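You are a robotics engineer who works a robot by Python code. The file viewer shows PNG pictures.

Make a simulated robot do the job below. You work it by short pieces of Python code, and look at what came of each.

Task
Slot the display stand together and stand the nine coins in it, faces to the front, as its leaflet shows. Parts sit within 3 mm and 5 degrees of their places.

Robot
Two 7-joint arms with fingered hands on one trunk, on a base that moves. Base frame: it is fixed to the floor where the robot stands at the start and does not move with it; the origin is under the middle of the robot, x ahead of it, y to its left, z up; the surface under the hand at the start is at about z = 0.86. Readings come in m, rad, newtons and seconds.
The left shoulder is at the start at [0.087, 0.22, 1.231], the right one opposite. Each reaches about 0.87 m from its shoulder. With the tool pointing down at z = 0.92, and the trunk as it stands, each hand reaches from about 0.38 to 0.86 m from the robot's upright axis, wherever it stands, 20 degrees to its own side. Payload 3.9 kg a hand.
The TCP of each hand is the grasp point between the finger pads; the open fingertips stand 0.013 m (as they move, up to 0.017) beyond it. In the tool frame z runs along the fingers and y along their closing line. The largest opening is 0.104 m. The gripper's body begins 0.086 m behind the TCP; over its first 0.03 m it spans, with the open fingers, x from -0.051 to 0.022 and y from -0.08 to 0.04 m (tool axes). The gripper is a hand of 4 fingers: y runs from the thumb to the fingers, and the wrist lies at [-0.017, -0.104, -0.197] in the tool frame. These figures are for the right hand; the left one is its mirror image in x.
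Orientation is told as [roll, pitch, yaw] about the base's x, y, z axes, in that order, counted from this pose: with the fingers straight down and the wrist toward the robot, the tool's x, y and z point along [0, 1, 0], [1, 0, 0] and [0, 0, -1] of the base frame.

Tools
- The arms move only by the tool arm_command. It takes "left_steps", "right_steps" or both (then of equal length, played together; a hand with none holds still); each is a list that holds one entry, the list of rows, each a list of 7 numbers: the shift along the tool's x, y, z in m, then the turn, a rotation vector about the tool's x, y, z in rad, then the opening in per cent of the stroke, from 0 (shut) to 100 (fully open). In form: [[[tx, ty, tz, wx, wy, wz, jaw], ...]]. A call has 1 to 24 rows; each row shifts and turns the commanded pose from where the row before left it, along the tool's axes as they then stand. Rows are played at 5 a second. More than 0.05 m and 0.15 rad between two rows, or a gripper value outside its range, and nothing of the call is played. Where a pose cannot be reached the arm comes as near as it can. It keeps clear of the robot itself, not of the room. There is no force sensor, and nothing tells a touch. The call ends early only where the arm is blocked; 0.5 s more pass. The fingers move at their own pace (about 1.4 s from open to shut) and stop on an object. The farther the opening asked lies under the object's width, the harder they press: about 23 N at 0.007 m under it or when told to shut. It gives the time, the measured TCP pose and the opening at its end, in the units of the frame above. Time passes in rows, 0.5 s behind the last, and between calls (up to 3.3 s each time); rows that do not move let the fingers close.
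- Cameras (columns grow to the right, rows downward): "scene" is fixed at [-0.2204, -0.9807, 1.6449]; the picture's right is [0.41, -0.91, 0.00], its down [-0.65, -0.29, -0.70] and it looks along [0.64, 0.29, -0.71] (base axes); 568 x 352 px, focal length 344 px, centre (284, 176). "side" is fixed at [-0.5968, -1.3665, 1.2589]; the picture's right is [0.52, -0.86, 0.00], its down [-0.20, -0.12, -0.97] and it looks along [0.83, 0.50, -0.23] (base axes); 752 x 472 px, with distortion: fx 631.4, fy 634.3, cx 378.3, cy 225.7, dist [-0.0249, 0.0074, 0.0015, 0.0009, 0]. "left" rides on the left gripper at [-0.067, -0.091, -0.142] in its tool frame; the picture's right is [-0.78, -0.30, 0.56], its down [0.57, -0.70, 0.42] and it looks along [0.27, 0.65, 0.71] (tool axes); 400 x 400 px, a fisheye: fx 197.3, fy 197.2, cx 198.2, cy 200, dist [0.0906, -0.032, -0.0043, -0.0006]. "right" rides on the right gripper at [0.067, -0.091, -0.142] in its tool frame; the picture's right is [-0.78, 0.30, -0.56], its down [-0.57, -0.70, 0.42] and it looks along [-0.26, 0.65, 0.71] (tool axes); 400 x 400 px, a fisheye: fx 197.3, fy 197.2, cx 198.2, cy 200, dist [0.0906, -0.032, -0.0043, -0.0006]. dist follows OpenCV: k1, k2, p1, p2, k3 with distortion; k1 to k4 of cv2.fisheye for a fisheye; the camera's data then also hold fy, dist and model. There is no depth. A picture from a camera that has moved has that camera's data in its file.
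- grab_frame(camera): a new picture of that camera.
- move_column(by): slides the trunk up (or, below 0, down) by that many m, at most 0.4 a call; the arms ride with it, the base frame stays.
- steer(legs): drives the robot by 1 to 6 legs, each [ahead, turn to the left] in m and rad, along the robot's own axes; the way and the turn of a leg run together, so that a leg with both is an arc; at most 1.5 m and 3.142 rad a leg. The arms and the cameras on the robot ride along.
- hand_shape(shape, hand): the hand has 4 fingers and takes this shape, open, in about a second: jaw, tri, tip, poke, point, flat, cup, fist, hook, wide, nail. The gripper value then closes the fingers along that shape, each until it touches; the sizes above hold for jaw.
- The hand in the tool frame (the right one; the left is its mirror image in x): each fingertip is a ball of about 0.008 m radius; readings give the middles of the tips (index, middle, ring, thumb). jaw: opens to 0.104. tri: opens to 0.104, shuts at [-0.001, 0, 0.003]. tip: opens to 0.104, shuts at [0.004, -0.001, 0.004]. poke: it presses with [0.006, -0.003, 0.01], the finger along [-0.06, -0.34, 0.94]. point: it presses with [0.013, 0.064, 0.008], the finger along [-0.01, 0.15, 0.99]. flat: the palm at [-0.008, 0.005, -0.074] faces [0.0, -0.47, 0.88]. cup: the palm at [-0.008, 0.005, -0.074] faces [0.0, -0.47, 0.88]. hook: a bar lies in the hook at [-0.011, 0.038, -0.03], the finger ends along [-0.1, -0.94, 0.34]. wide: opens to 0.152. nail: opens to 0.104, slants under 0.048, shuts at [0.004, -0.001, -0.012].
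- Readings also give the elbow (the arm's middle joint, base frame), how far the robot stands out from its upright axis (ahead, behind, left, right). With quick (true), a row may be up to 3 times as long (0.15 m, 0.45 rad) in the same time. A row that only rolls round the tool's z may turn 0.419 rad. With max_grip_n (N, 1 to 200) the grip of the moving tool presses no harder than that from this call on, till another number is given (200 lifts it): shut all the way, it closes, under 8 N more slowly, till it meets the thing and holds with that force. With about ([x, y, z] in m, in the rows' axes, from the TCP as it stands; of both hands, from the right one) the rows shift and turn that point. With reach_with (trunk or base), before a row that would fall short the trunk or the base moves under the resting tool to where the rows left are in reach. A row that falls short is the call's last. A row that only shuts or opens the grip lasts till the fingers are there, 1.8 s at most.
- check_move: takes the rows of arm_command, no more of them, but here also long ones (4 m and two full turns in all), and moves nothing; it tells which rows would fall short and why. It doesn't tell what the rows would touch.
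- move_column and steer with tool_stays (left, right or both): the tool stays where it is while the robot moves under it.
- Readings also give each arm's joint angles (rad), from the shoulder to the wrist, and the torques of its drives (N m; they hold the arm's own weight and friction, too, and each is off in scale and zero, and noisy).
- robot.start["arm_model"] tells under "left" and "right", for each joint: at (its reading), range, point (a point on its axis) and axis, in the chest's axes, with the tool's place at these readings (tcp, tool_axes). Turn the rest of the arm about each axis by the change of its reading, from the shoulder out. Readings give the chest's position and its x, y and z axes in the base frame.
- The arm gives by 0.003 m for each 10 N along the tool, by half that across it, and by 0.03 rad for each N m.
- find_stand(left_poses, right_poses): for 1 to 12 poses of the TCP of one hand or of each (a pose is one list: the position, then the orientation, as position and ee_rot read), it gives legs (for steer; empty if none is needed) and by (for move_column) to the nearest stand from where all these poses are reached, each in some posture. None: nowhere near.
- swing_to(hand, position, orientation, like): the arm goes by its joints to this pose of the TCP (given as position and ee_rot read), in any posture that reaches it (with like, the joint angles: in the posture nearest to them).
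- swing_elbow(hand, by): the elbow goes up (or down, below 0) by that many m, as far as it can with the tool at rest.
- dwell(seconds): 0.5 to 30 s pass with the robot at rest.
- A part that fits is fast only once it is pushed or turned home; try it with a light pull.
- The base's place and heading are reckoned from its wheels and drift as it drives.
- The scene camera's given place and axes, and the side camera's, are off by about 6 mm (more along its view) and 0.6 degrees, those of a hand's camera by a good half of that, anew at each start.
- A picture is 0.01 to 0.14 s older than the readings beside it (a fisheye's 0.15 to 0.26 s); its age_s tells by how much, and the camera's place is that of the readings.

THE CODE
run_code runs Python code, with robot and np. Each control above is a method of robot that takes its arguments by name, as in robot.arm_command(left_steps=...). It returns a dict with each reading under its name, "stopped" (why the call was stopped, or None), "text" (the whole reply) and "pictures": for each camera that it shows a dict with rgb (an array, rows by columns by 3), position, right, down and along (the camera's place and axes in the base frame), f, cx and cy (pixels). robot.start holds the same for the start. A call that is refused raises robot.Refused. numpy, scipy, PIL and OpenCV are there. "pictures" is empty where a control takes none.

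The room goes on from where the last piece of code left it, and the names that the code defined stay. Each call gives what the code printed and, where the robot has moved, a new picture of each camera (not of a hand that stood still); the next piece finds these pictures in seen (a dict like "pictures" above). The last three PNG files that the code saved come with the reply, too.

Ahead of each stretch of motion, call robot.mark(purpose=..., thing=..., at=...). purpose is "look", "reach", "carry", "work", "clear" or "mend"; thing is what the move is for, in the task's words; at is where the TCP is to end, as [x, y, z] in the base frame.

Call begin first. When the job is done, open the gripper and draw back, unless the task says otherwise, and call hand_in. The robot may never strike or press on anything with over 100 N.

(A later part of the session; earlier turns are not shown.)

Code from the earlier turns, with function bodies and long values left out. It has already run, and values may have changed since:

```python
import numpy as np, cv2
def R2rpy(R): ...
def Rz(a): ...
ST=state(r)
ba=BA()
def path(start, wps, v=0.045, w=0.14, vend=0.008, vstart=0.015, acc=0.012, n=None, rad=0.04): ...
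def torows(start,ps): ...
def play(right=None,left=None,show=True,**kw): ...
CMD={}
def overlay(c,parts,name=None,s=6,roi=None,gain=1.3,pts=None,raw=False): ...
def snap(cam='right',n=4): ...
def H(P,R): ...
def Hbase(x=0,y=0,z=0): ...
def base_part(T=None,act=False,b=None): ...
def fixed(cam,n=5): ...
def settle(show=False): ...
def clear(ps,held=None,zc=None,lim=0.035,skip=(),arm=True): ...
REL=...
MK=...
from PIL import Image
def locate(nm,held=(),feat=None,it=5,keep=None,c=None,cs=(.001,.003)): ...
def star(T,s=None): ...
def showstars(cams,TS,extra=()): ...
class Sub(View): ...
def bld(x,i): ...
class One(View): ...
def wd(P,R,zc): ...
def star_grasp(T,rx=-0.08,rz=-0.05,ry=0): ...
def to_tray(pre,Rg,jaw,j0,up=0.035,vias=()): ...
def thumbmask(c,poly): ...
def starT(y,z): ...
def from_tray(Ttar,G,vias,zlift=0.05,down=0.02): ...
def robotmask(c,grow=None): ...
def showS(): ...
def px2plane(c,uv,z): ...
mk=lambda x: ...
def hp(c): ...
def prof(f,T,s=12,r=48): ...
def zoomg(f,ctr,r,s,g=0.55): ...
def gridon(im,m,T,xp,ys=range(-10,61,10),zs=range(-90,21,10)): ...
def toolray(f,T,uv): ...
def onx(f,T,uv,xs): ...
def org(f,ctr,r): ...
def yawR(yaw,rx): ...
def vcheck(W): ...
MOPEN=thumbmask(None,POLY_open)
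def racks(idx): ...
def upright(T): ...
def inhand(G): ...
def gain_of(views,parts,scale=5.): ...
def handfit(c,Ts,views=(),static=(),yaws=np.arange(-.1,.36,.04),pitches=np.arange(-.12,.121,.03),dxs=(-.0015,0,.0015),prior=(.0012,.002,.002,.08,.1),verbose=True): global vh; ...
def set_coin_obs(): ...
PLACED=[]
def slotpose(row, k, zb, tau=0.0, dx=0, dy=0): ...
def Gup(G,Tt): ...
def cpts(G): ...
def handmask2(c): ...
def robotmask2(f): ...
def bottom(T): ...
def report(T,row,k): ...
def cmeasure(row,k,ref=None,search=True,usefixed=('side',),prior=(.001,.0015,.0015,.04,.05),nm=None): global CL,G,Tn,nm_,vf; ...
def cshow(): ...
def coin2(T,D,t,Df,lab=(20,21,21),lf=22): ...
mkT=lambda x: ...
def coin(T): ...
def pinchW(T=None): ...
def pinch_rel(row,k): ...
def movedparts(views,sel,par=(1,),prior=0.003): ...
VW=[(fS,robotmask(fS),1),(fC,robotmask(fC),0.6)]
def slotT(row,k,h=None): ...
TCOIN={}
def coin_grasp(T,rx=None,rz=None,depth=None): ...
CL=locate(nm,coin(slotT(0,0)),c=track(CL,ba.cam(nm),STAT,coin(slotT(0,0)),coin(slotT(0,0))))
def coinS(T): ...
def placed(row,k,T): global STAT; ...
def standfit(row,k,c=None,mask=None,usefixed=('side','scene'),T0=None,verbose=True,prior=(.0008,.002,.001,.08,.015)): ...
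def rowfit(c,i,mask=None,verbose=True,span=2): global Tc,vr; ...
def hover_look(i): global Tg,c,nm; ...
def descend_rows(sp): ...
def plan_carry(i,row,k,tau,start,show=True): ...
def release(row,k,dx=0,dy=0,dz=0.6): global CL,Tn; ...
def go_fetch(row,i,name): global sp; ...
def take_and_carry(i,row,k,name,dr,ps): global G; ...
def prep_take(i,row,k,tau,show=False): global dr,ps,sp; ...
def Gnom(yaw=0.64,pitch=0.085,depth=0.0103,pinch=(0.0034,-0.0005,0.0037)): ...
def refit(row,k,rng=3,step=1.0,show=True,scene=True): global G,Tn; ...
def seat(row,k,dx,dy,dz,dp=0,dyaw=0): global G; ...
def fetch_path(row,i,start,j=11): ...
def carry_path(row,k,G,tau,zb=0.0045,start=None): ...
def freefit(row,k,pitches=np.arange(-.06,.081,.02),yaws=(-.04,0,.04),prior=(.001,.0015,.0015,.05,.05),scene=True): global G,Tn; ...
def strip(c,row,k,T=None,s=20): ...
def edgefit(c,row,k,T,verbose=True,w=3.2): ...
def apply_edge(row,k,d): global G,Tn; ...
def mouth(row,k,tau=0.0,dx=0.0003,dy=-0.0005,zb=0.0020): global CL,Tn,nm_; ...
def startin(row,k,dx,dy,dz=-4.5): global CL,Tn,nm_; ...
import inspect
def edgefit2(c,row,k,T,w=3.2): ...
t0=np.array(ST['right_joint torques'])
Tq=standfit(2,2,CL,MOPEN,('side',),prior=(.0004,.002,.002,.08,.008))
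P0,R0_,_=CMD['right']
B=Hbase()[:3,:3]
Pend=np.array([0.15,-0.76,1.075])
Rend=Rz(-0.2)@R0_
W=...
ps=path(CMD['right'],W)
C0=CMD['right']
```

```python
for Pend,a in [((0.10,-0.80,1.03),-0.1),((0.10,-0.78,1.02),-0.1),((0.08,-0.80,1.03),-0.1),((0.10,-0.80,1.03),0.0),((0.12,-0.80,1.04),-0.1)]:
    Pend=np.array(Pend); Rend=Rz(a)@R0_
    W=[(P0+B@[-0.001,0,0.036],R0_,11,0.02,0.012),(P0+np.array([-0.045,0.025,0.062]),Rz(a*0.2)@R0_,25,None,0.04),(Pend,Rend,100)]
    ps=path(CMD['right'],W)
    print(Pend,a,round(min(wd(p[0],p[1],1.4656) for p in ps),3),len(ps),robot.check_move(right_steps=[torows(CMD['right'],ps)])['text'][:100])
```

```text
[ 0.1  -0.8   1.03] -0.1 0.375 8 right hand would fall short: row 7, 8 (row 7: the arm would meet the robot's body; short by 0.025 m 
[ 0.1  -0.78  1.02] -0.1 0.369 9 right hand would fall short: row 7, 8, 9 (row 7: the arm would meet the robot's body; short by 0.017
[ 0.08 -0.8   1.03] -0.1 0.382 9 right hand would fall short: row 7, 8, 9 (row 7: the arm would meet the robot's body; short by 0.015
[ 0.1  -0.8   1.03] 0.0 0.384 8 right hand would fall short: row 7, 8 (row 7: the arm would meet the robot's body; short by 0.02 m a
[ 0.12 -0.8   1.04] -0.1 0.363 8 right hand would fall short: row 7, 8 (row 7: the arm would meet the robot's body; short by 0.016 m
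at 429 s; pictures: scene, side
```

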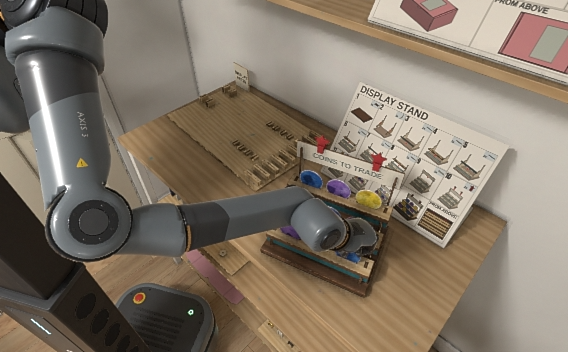

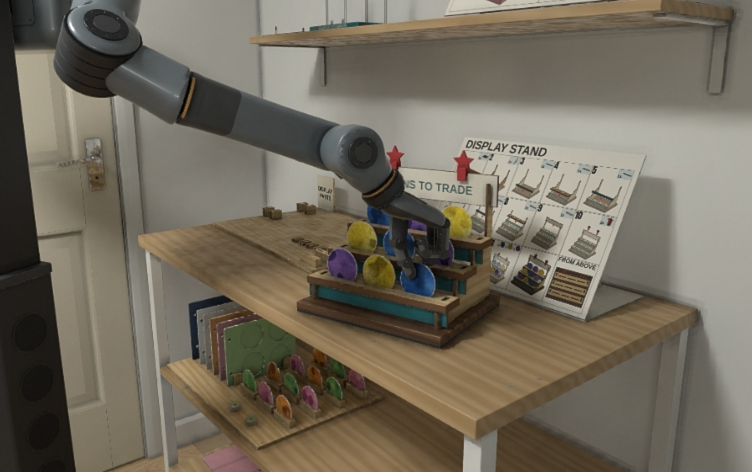

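```python
for Pend,a in [((0.14,-0.88,1.07),-0.0),((0.14,-0.88,1.07),-0.15),((0.12,-0.90,1.07),-0.15),((0.15,-0.85,1.07),-0.1),((0.13,-0.86,1.06),-0.3),((0.12,-0.93,1.08),-0.1),((0.15,-0.88,1.10),-0.1)]:
    Pend=np.array(Pend); Rend=Rz(a)@R0_
    W=[(P0+B@[-0.001,0,0.036],R0_,11,0.02,0.012),(P0+np.array([-0.035,0.015,0.065]),Rz(a*0.2)@R0_,25,None,0.04),(Pend,Rend,100)]
    ps=path(CMD['right'],W)
    print(Pend,a,round(min(wd(p[0],p[1],1.4656) for p in ps),3),len(ps),robot.check_move(right_steps=[torows(CMD['right'],ps)])['text'][:100])
```

```text
[ 0.14 -0.88  1.07] -0.0 0.411 7 every row is in reach
right fingertips at the last pose, as now bent (base frame): [[0.153, -0.88, 1
[ 0.14 -0.88  1.07] -0.15 0.397 7 every row is in reach
right fingertips at the last pose, as now bent (base frame): [[0.153, -0.882, 
[ 0.12 -0.9   1.07] -0.15 0.418 7 every row is in reach
right fingertips at the last pose, as now bent (base frame): [[0.133, -0.902, 
[ 0.15 -0.85  1.07] -0.1 0.375 7 every row is in reach
right fingertips at the last pose, as now bent (base frame): [[0.163, -0.851, 
[ 0.13 -0.86  1.06] -0.3 0.376 7 every row is in reach
right fingertips at the last pose, as now bent (base frame): [[0.142, -0.864, 
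[ 0.12 -0.93  1.08] -0.1 0.443 7 every row is in reach
right fingertips at the last pose, as now bent (base frame): [[0.133, -0.931, 
[ 0.15 -0.88  1.1 ] -0.1 0.385 7 every row is in reach
right fingertips at the last pose, as now bent (base frame): [[0.163, -0.881,
at 429 s; pictures: scene, side
```

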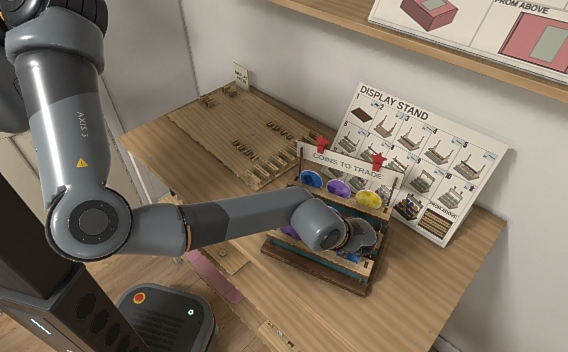

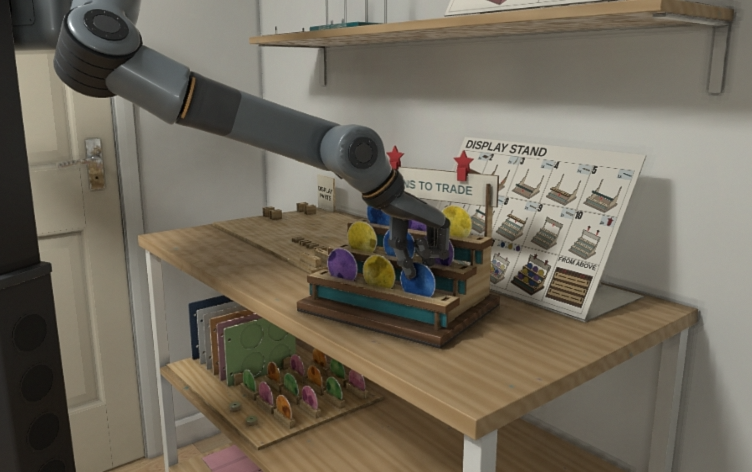

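```python
Pend=np.array((0.14,-0.875,1.09)); a=-0.1; Rend=Rz(a)@R0_
W=[(P0+B@[-0.001,0,0.036],R0_,11,0.02,0.012),(P0+np.array([-0.035,0.015,0.070]),Rz(a*0.2)@R0_,25,None,0.04),(Pend,Rend,100)]
ps=path(CMD['right'],W)
for p in ps: print(np.round(p[0],3),round(p[2]))
t=robot.check_move(right_steps=[torows(CMD['right'],ps)])['text']; assert t.startswith('every')
robot.mark(purpose='clear',thing='display stand',at=list(map(float,Pend)))
r=play(right=ps); settle()
```

```text
[ 0.246 -0.93   0.979] 11
[ 0.242 -0.928  1.   ] 13
[ 0.22  -0.919  1.022] 22
[ 0.191 -0.904  1.048] 47
[ 0.166 -0.89   1.068] 72
[ 0.149 -0.88   1.082] 90
[ 0.14  -0.875  1.09 ] 100
right t 431.4 pos [ 0.1383 -0.8738  1.0911] rpy [0.033, -0.038, -0.777] w 0.0915 | off mm [-1.7  1.2  1.1] mrad [4.1 4.5 7.4]
   q [-1.096, 0.014, 0.867, 2.213, 0.888, -0.843, -0.007] elbow [-0.1416, -0.5135, 1.3201] chest 1.4661 tau [-11.87, 5.67, 9.27, 4.2, -0.73, 0.68, 0.2]
   tips [[0.0121, 0.0534, 0.004], [-0.0107, -0.0046, -0.0463], [-0.0301, -0.0071, -0.0533], [0.0, -0.0546, 0.0026]]
at 432 s; pictures: scene, right, side
```

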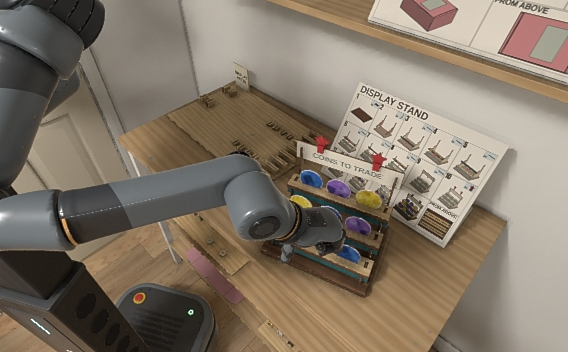

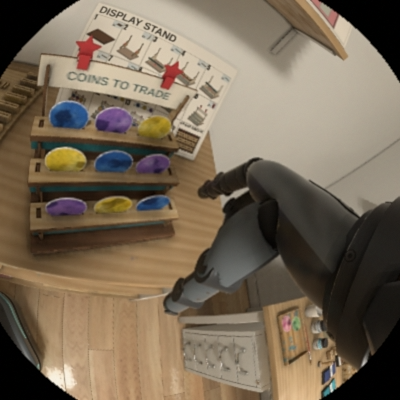

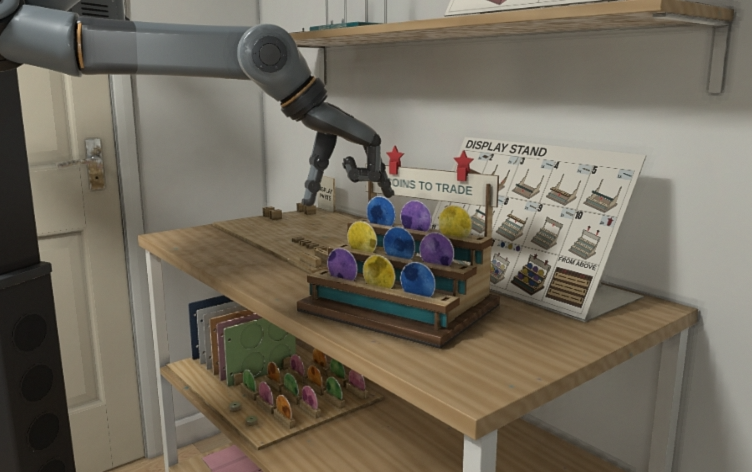

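```python
fS=fixed('side'); fC=fixed('scene')
for kk in PLACED:
    standfit(*kk,usefixed=('side',),verbose=False,prior=(.0004,.002,.002,.08,.01))
im=fS['rgb']
a=Image.fromarray(im[130:360,285:660]).resize((375*4,230*4),Image.LANCZOS); a.save('a.png')
h=robot.grab_frame(camera='right')['pictures']['right']['rgb']
Image.fromarray(h[0:270,0:250]).resize((1000,1080),Image.LANCZOS).save('b.png')
```

```text
coin 0 0 centre off mm [ 1.42 -0.2  -0.05] bottom vs slot x -0.32 y -0.20 z -12.00 | tilt -0.055 yaw -0.000
coin 0 1 centre off mm [1.06 0.43 0.42] bottom vs slot x -0.25 y 0.43 z -11.55 | tilt -0.041 yaw 0.000
coin 0 2 centre off mm [ 1.27 -0.2   0.06] bottom vs slot x -0.28 y -0.19 z -11.91 | tilt -0.049 yaw -0.003
coin 1 0 centre off mm [0.4  1.   0.88] bottom vs slot x -0.09 y 1.00 z -11.12 | tilt -0.016 yaw -0.004
coin 1 1 centre off mm [ 0.89 -1.37  0.99] bottom vs slot x -0.15 y -1.37 z -11.00 | tilt -0.033 yaw -0.001
coin 1 2 centre off mm [0.31 0.09 1.3 ] bottom vs slot x -0.05 y 0.09 z -10.70 | tilt -0.011 yaw 0.003
coin 2 0 centre off mm [ 0.29 -0.11  1.64] bottom vs slot x -0.02 y -0.11 z -10.36 | tilt -0.010 yaw -0.006
coin 2 1 centre off mm [1.06 0.43 0.51] bottom vs slot x -0.19 y 0.43 z -11.47 | tilt -0.039 yaw -0.003
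coin 2 2 centre off mm [0.54 0.48 1.22] bottom vs slot x -0.07 y 0.48 z -10.78 | tilt -0.019 yaw -0.005
at 432 s; pictures: a.png, b.png
```

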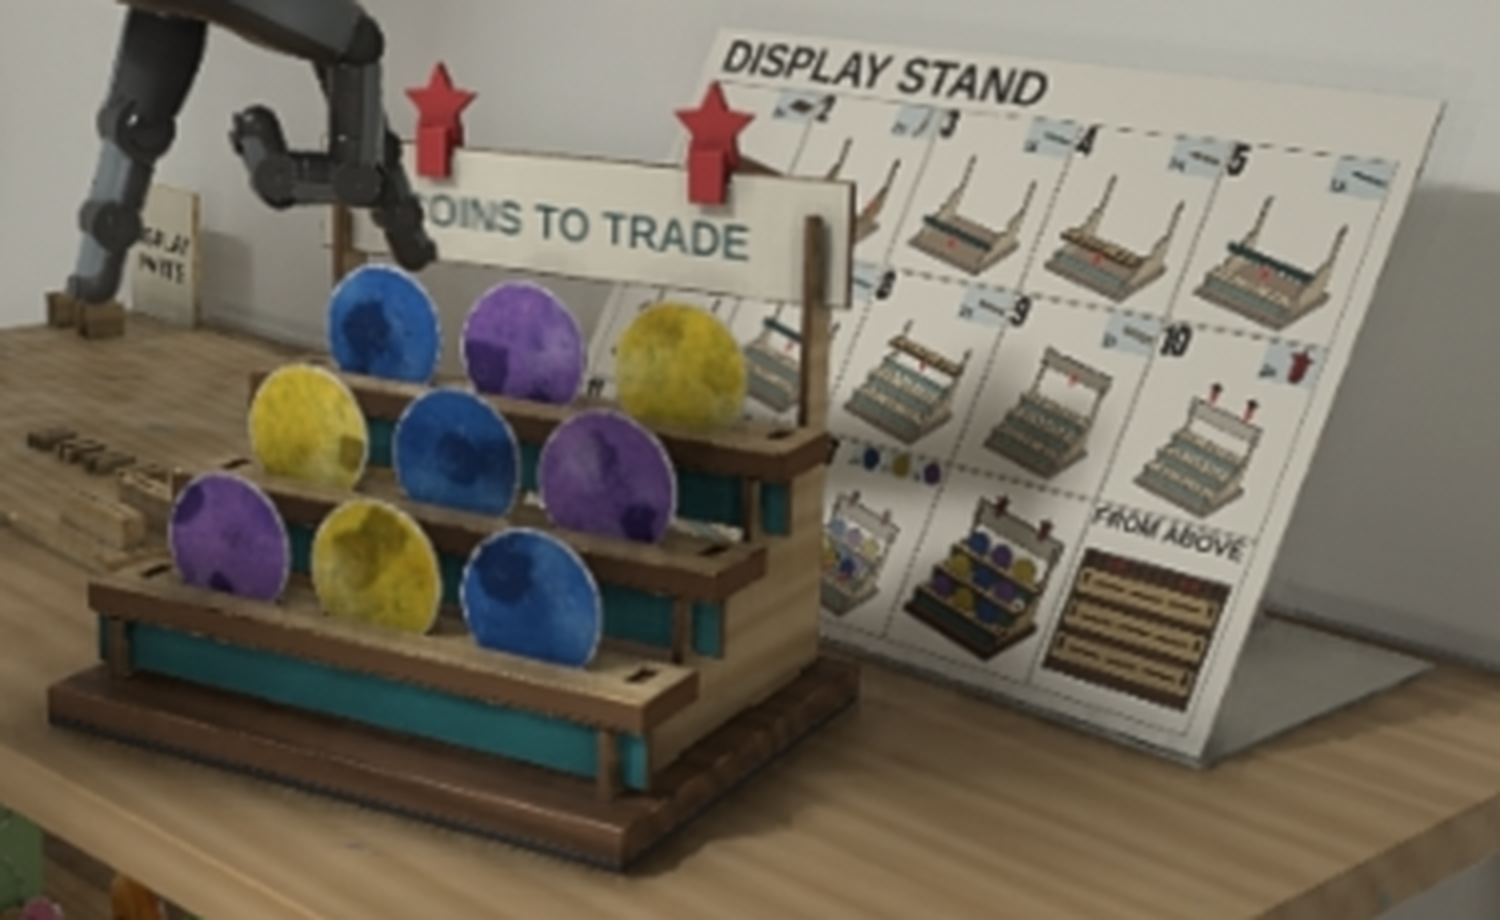

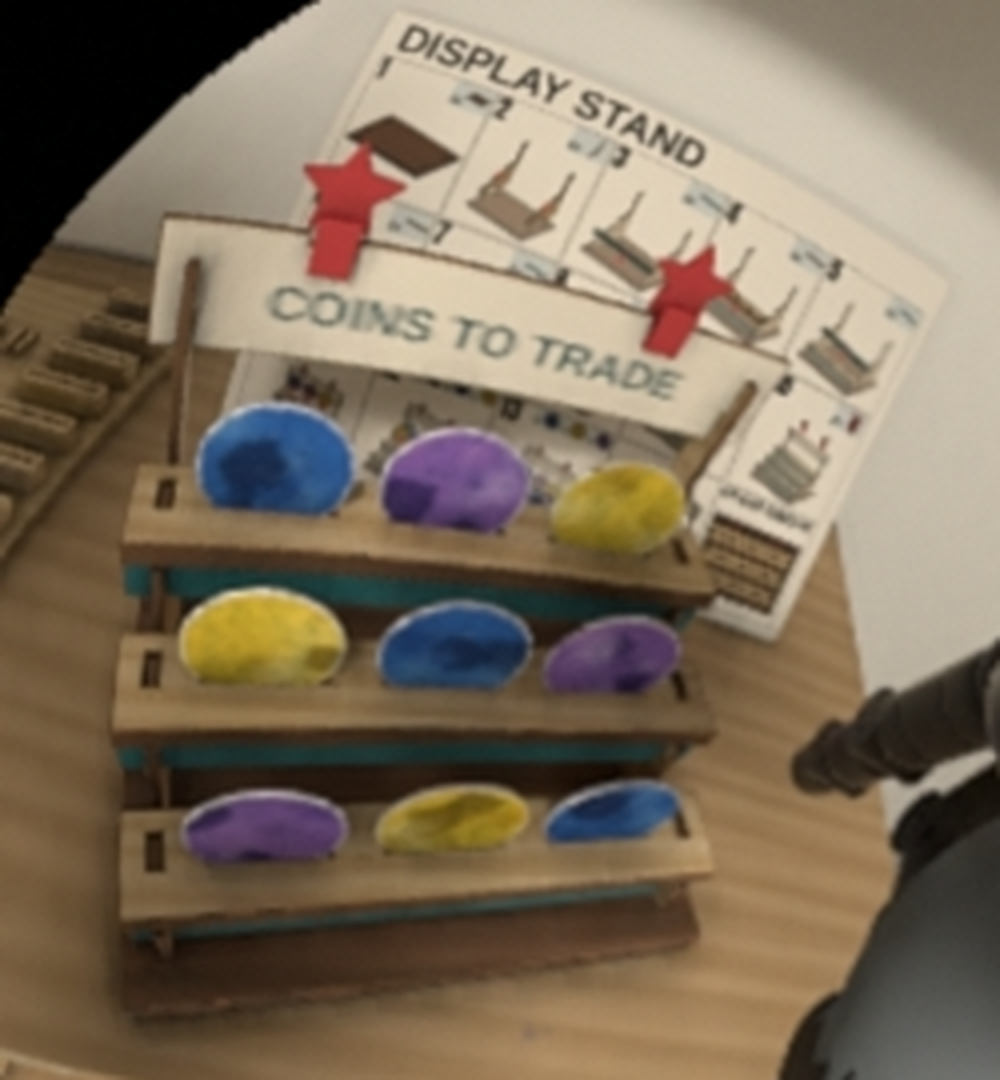

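```python
nm=snap(); c=ba.cam(nm)
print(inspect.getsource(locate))
try:
    CF=locate(nm,[],c=c)
except Exception as e:
    print('err',e); CF=locate(nm,coin(TCOIN[(2,2)]),c=c)
for kk in PLACED:
    TCOIN[kk]=standfit(*kk,c=CF,mask=MOPEN,usefixed=('side','scene'),verbose=False,prior=(.0004,.002,.002,.08,.01))
EXTRA=list(TCOIN.values())
VW=[(fS,robotmask2(fS),1),(fC,robotmask2(fC),0.6),(CF,MOPEN,1)]
_=movedparts(VW,[2,3,4,5,6,7,8,9,10],par=(0,1,2))
```

```text
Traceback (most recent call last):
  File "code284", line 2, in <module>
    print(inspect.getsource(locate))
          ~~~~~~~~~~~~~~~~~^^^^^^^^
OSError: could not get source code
at 432 s; pictures: none, as the robot has not moved
```

```python
try:
    CF=locate(nm,[],c=c)
except Exception as e:
    print('err',e); CF=locate(nm,coin(TCOIN[(2,2)]),c=c)
for kk in PLACED:
    TCOIN[kk]=standfit(*kk,c=CF,mask=MOPEN,usefixed=('side','scene'),verbose=False,prior=(.0004,.002,.002,.08,.01))
EXTRA=list(TCOIN.values())
VW=[(fS,robotmask2(fS),1),(fC,robotmask2(fC),0.6),(CF,MOPEN,1)]
_=movedparts(VW,[2,3,4,5,6,7,8,9,10],par=(0,1,2))
```

```text
it 3 rms [3.6] 
   cam [ 0.  -0.   0.9  1.2 -3.1  0.9]
coin 0 0 centre off mm [0.36 1.53 0.72] bottom vs slot x 0.15 y 1.53 z -11.28 | tilt -0.007 yaw -0.001
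coin 0 1 centre off mm [0.49 1.91 0.66] bottom vs slot x -0.09 y 1.91 z -11.33 | tilt -0.018 yaw -0.002
coin 0 2 centre off mm [ 0.5  -0.7   0.55] bottom vs slot x 0.04 y -0.70 z -11.45 | tilt -0.015 yaw -0.002
coin 1 0 centre off mm [2.12 0.16 0.09] bottom vs slot x -0.32 y 0.15 z -11.82 | tilt -0.077 yaw 0.008
coin 1 1 centre off mm [ 2.   -0.65  1.3 ] bottom vs slot x -0.54 y -0.64 z -10.60 | tilt -0.080 yaw -0.005
coin 1 2 centre off mm [0.7  0.34 1.09] bottom vs slot x 0.18 y 0.33 z -10.90 | tilt -0.017 yaw 0.005
coin 2 0 centre off mm [0.2  0.01 1.63] bottom vs slot x 0.51 y 0.00 z -10.36 | tilt 0.010 yaw -0.011
coin 2 1 centre off mm [0.28 0.02 0.77] bottom vs slot x 0.14 y 0.02 z -11.23 | tilt -0.004 yaw -0.004
coin 2 2 centre off mm [0.51 0.46 1.28] bottom vs slot x 0.18 y 0.46 z -10.72 | tilt -0.010 yaw -0.004
2 riser [-80.   -0.2   5.2] moved [-0.13 -0.55  1.03] +- [0.24 0.29 0.17]
3 shelf [-60.   -0.2  27.2] moved [-0.02 -0.58  0.32] +- [0.09 0.09 0.08]
4 riser [-20.   -0.4  40.4] moved [-0.49 -0.34  0.03] +- [0.23 0.19 0.26]
5 shelf [ 0.  -0.1 62.2] moved [-0.09 -0.46  0.14] +- [0.11 0.11 0.09]
6 riser [39.8 -0.1 75.4] moved [ 0.85  0.07 -0.47] +- [0.42 0.27 0.2 ]
7 shelf [60.2  0.  97.2] moved [ 0.01 -0.21 -0.19] +- [0.15 0.12 0.11]
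8 header [ 93.3   0.  161. ] moved [ 0.4   0.06 -0.18] +- [0.15 0.1  0.09]
9 star [ 93.7 -70.  199.6] moved [0.27 0.28 0.49] +- [0.18 0.09 0.11]
10 star [ 94.   70.  199.5] moved [ 0.26 -0.29  0.35] +- [0.6  0.14 0.32]
at 432 s; pictures: none, as the robot has not moved
```

```python
FR=[base_part()]+[p for k_,T_ in REL for p in MK[k_](Hbase()@T_)]
up=[p for kk in PLACED for p in coin(slotT(*kk)@H([0,0,0.0008],np.eye(3)))]
overlay(CF,FR+up,'a.png',s=8,roi=(30,90,190,230),gain=1.2)
overlay(CL,FR+up,'b.png',s=6,roi=(0,20,235,200),gain=1.4)
for kk in [(1,0),(1,1),(1,2),(0,0),(0,1),(0,2),(2,0),(2,1)]:
    print('close+side',end=' '); standfit(*kk,c=CL,mask=MOPEN,usefixed=('side',),verbose=False,prior=(.0004,.002,.002,.08,.01))
    print('far+side  ',end=' '); standfit(*kk,c=CF,mask=MOPEN,usefixed=('side',),verbose=False,prior=(.0004,.002,.002,.08,.01))
```

```text
close+side coin 1 0 centre off mm [0.69 0.11 2.61] bottom vs slot x -0.47 y 0.11 z -9.37 | tilt -0.036 yaw 0.002
far+side   coin 1 0 centre off mm [2.16 0.32 0.09] bottom vs slot x -0.33 y 0.30 z -11.82 | tilt -0.079 yaw 0.008
close+side coin 1 1 centre off mm [ 2.07 -0.38  0.32] bottom vs slot x -0.37 y -0.38 z -11.59 | tilt -0.077 yaw 0.001
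far+side   coin 1 1 centre off mm [ 2.06 -0.54  1.17] bottom vs slot x -0.45 y -0.52 z -10.73 | tilt -0.079 yaw -0.006
close+side coin 1 2 centre off mm [0.93 0.44 1.09] bottom vs slot x 0.60 y 0.44 z -10.90 | tilt -0.010 yaw 0.003
far+side   coin 1 2 centre off mm [0.69 0.34 1.09] bottom vs slot x 0.13 y 0.33 z -10.90 | tilt -0.017 yaw 0.005
close+side coin 0 0 centre off mm [0.27 0.68 0.51] bottom vs slot x 0.09 y 0.68 z -11.49 | tilt -0.006 yaw 0.002
far+side   coin 0 0 centre off mm [-0.13  1.52  1.18] bottom vs slot x 0.05 y 1.52 z -10.82 | tilt 0.006 yaw -0.002
close+side coin 0 1 centre off mm [0.02 1.46 0.83] bottom vs slot x 0.02 y 1.46 z -11.17 | tilt -0.000 yaw 0.007
far+side   coin 0 1 centre off mm [0.83 1.67 0.17] bottom vs slot x -0.20 y 1.67 z -11.81 | tilt -0.032 yaw 0.000
close+side coin 0 2 centre off mm [ 0.34 -0.81  0.72] bottom vs slot x 0.10 y -0.81 z -11.27 | tilt -0.008 yaw 0.004
far+side   coin 0 2 centre off mm [ 0.45 -0.68  0.45] bottom vs slot x -0.05 y -0.68 z -11.55 | tilt -0.016 yaw -0.001
close+side coin 2 0 centre off mm [ 0.24 -0.26  1.87] bottom vs slot x 0.53 y -0.26 z -10.13 | tilt 0.009 yaw -0.006
far+side   coin 2 0 centre off mm [0.19 0.02 1.62] bottom vs slot x 0.47 y 0.02 z -10.38 | tilt 0.009 yaw -0.010
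close+side coin 2 1 centre off mm [ 0.46 -0.59  1.1 ] bottom vs slot x 0.35 y -0.59 z -10.90 | tilt -0.004 yaw -0.010
far+side   coin 2 1 centre off mm [0.25 0.02 0.8 ] bottom vs slot x 0.10 y 0.02 z -11.20 | tilt -0.005 yaw -0.004
at 432 s; pictures: a.png, b.png
```

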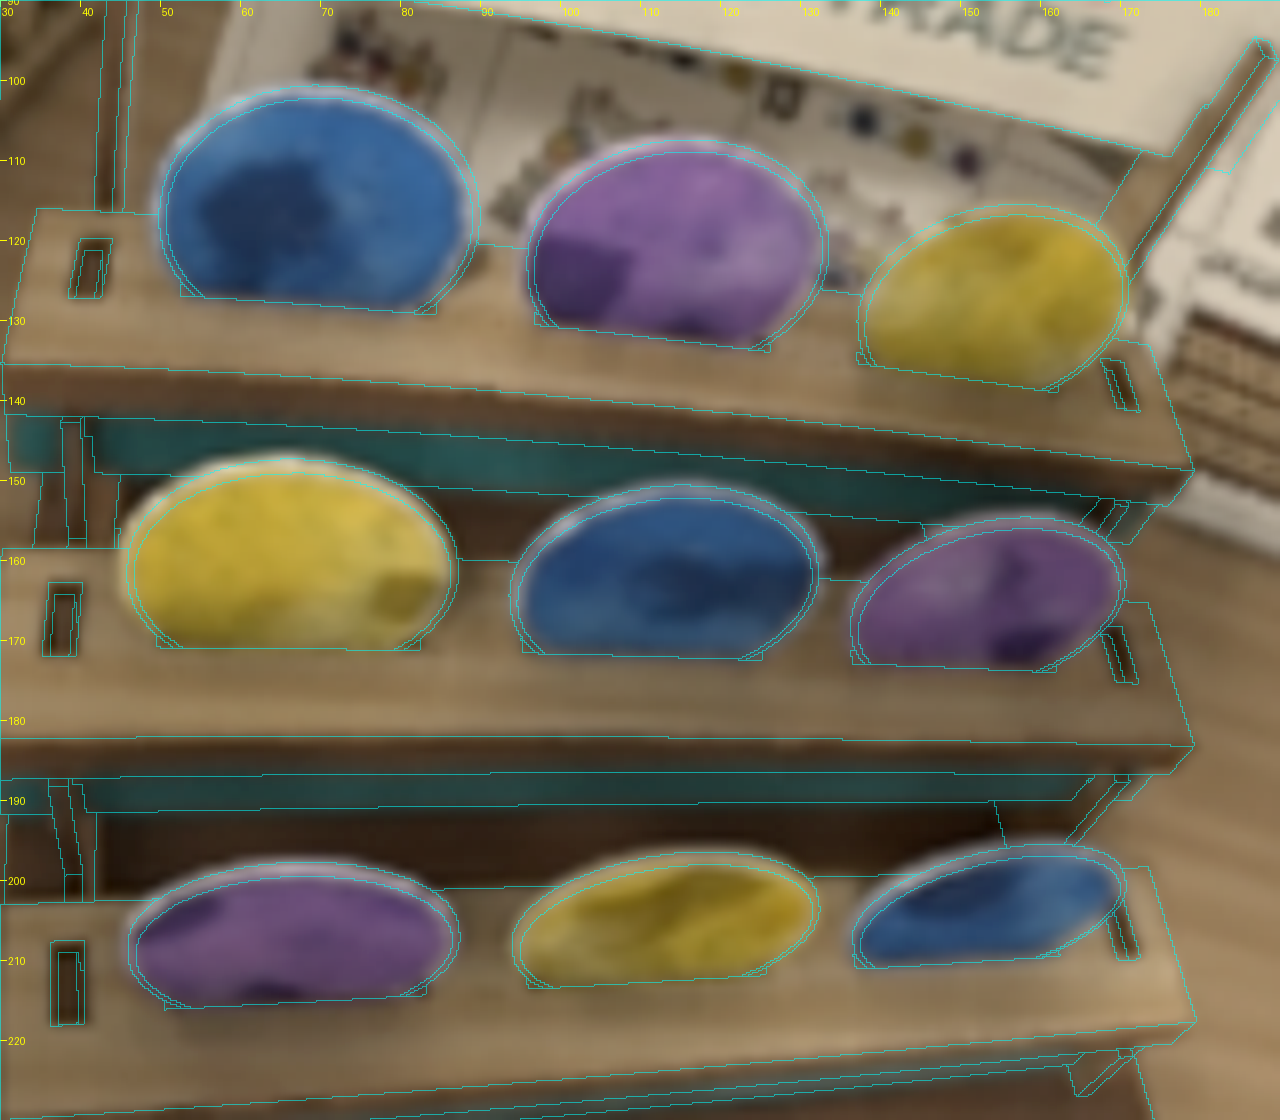

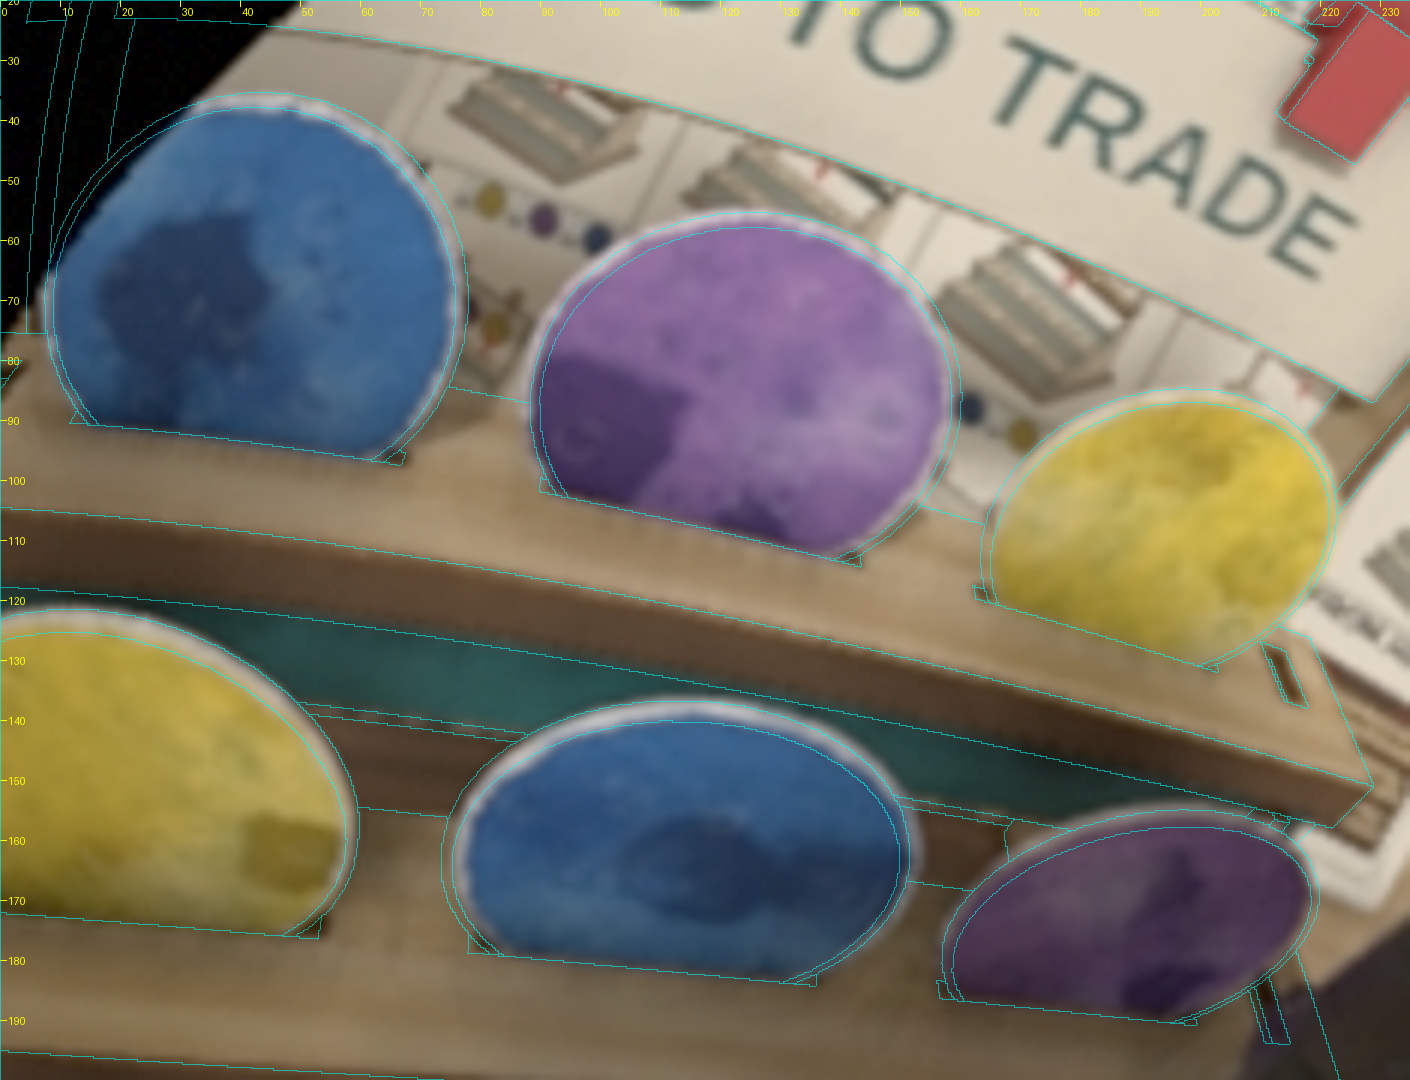

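```python
acc=np.mean([robot.grab_frame(camera='side')['pictures']['side']['rgb'].astype(float) for _ in range(6)],0)
s0=robot.start['pictures']['side']['rgb']
Image.fromarray(np.vstack([s0,acc.astype(np.uint8)])).resize((1128,1416),Image.LANCZOS).save('a.png')
z=np.clip(acc[240:312,480:600]*1.5,0,255).astype(np.uint8)
Image.fromarray(z).resize((1440,864),Image.BICUBIC).save('b.png')
c0=robot.start['pictures']['scene']['rgb']; c1=robot.grab_frame(camera='scene')['pictures']['scene']['rgb']
Image.fromarray(np.vstack([c0,c1])).resize((1136,1408),Image.LANCZOS).save('c.png')
```

```text
at 432 s; pictures: a.png, b.png, c.png
```

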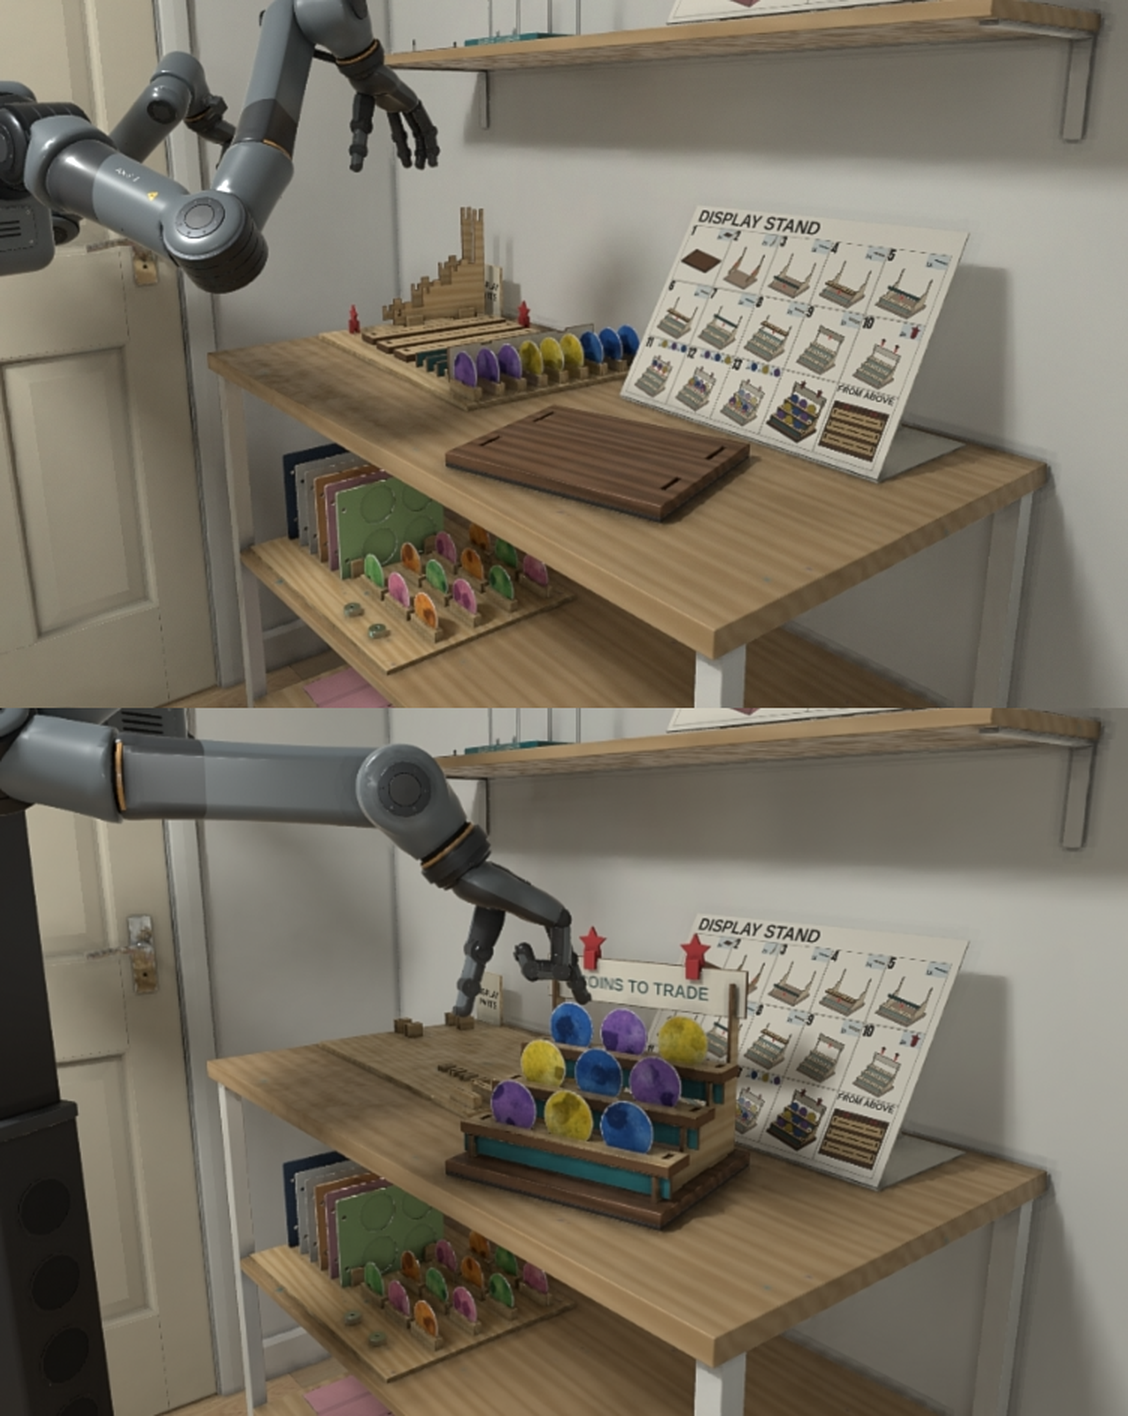

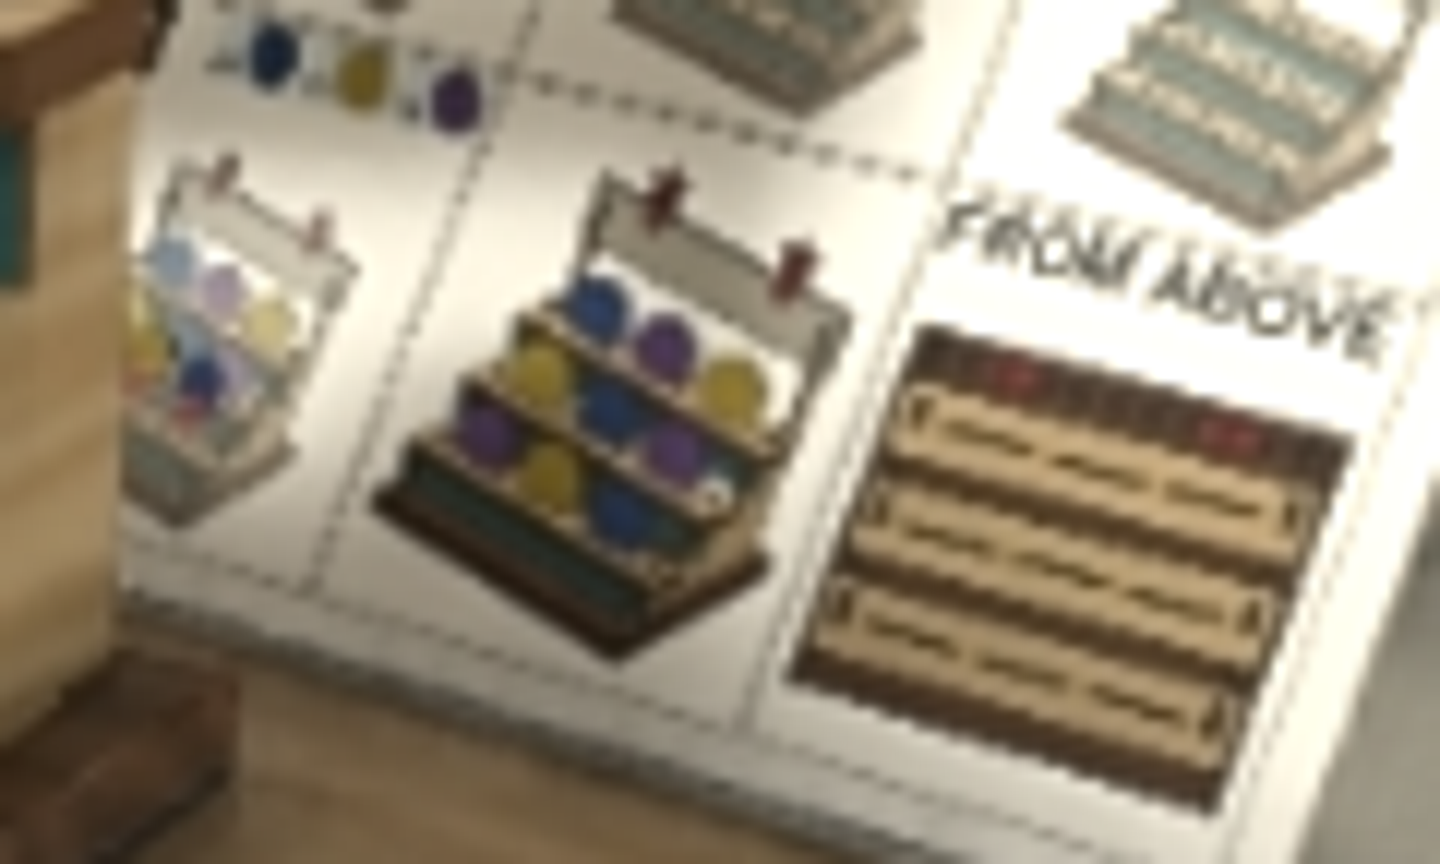

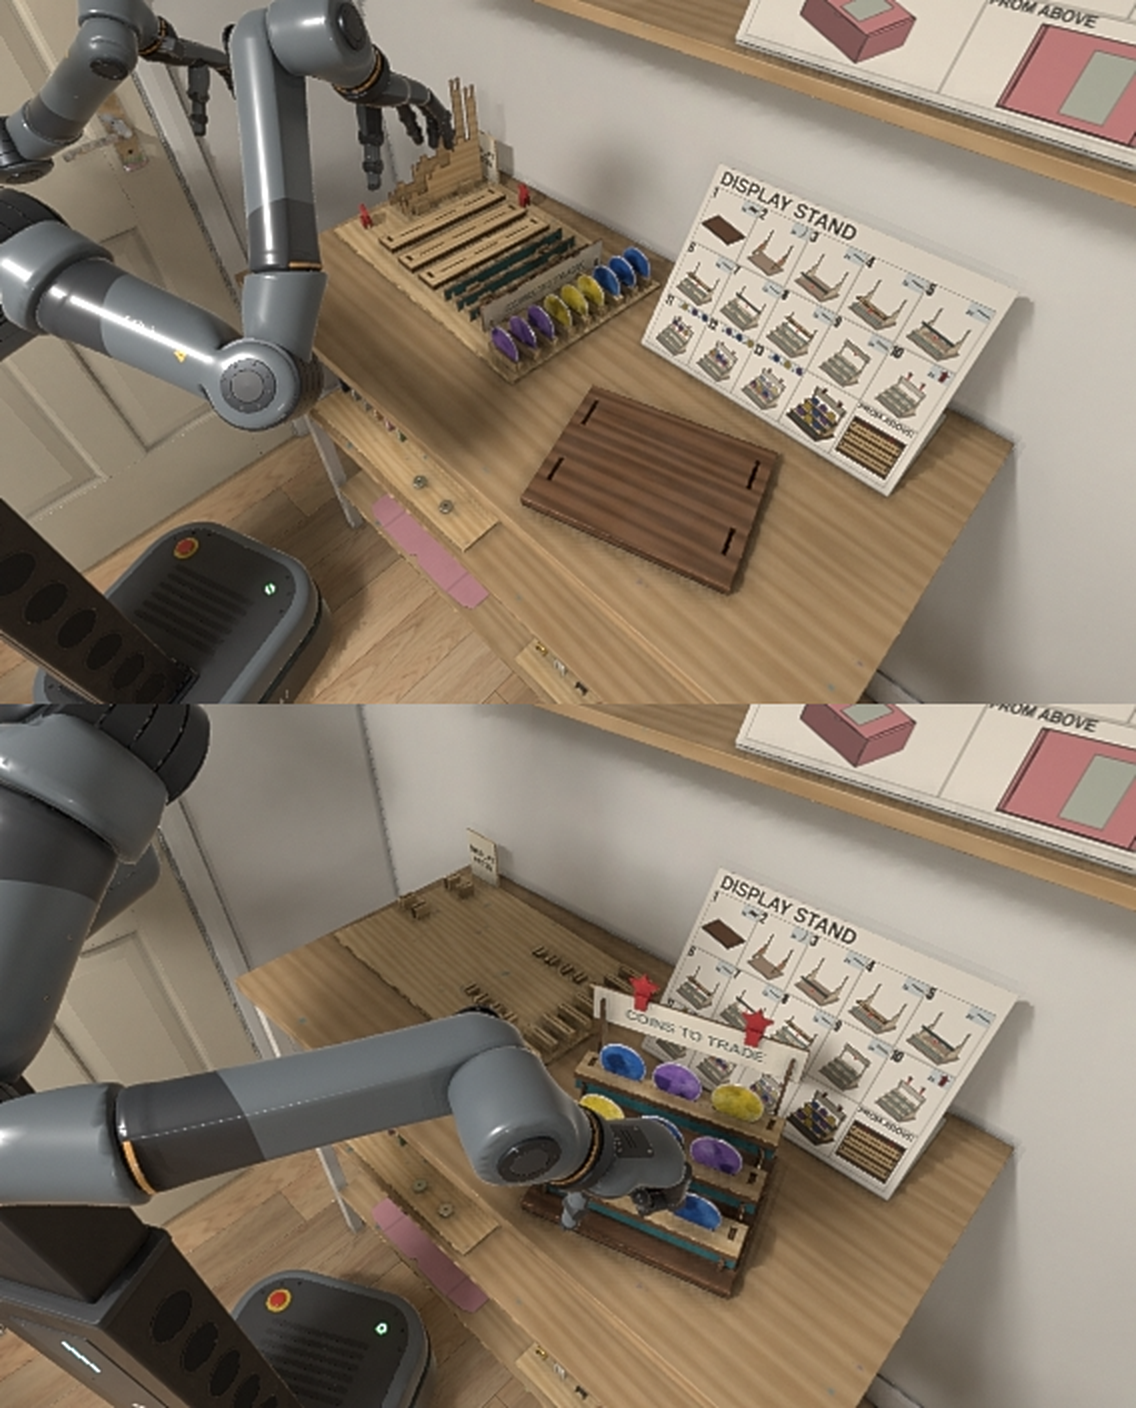

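Request:
hand_in()

```text
Handed in.
```

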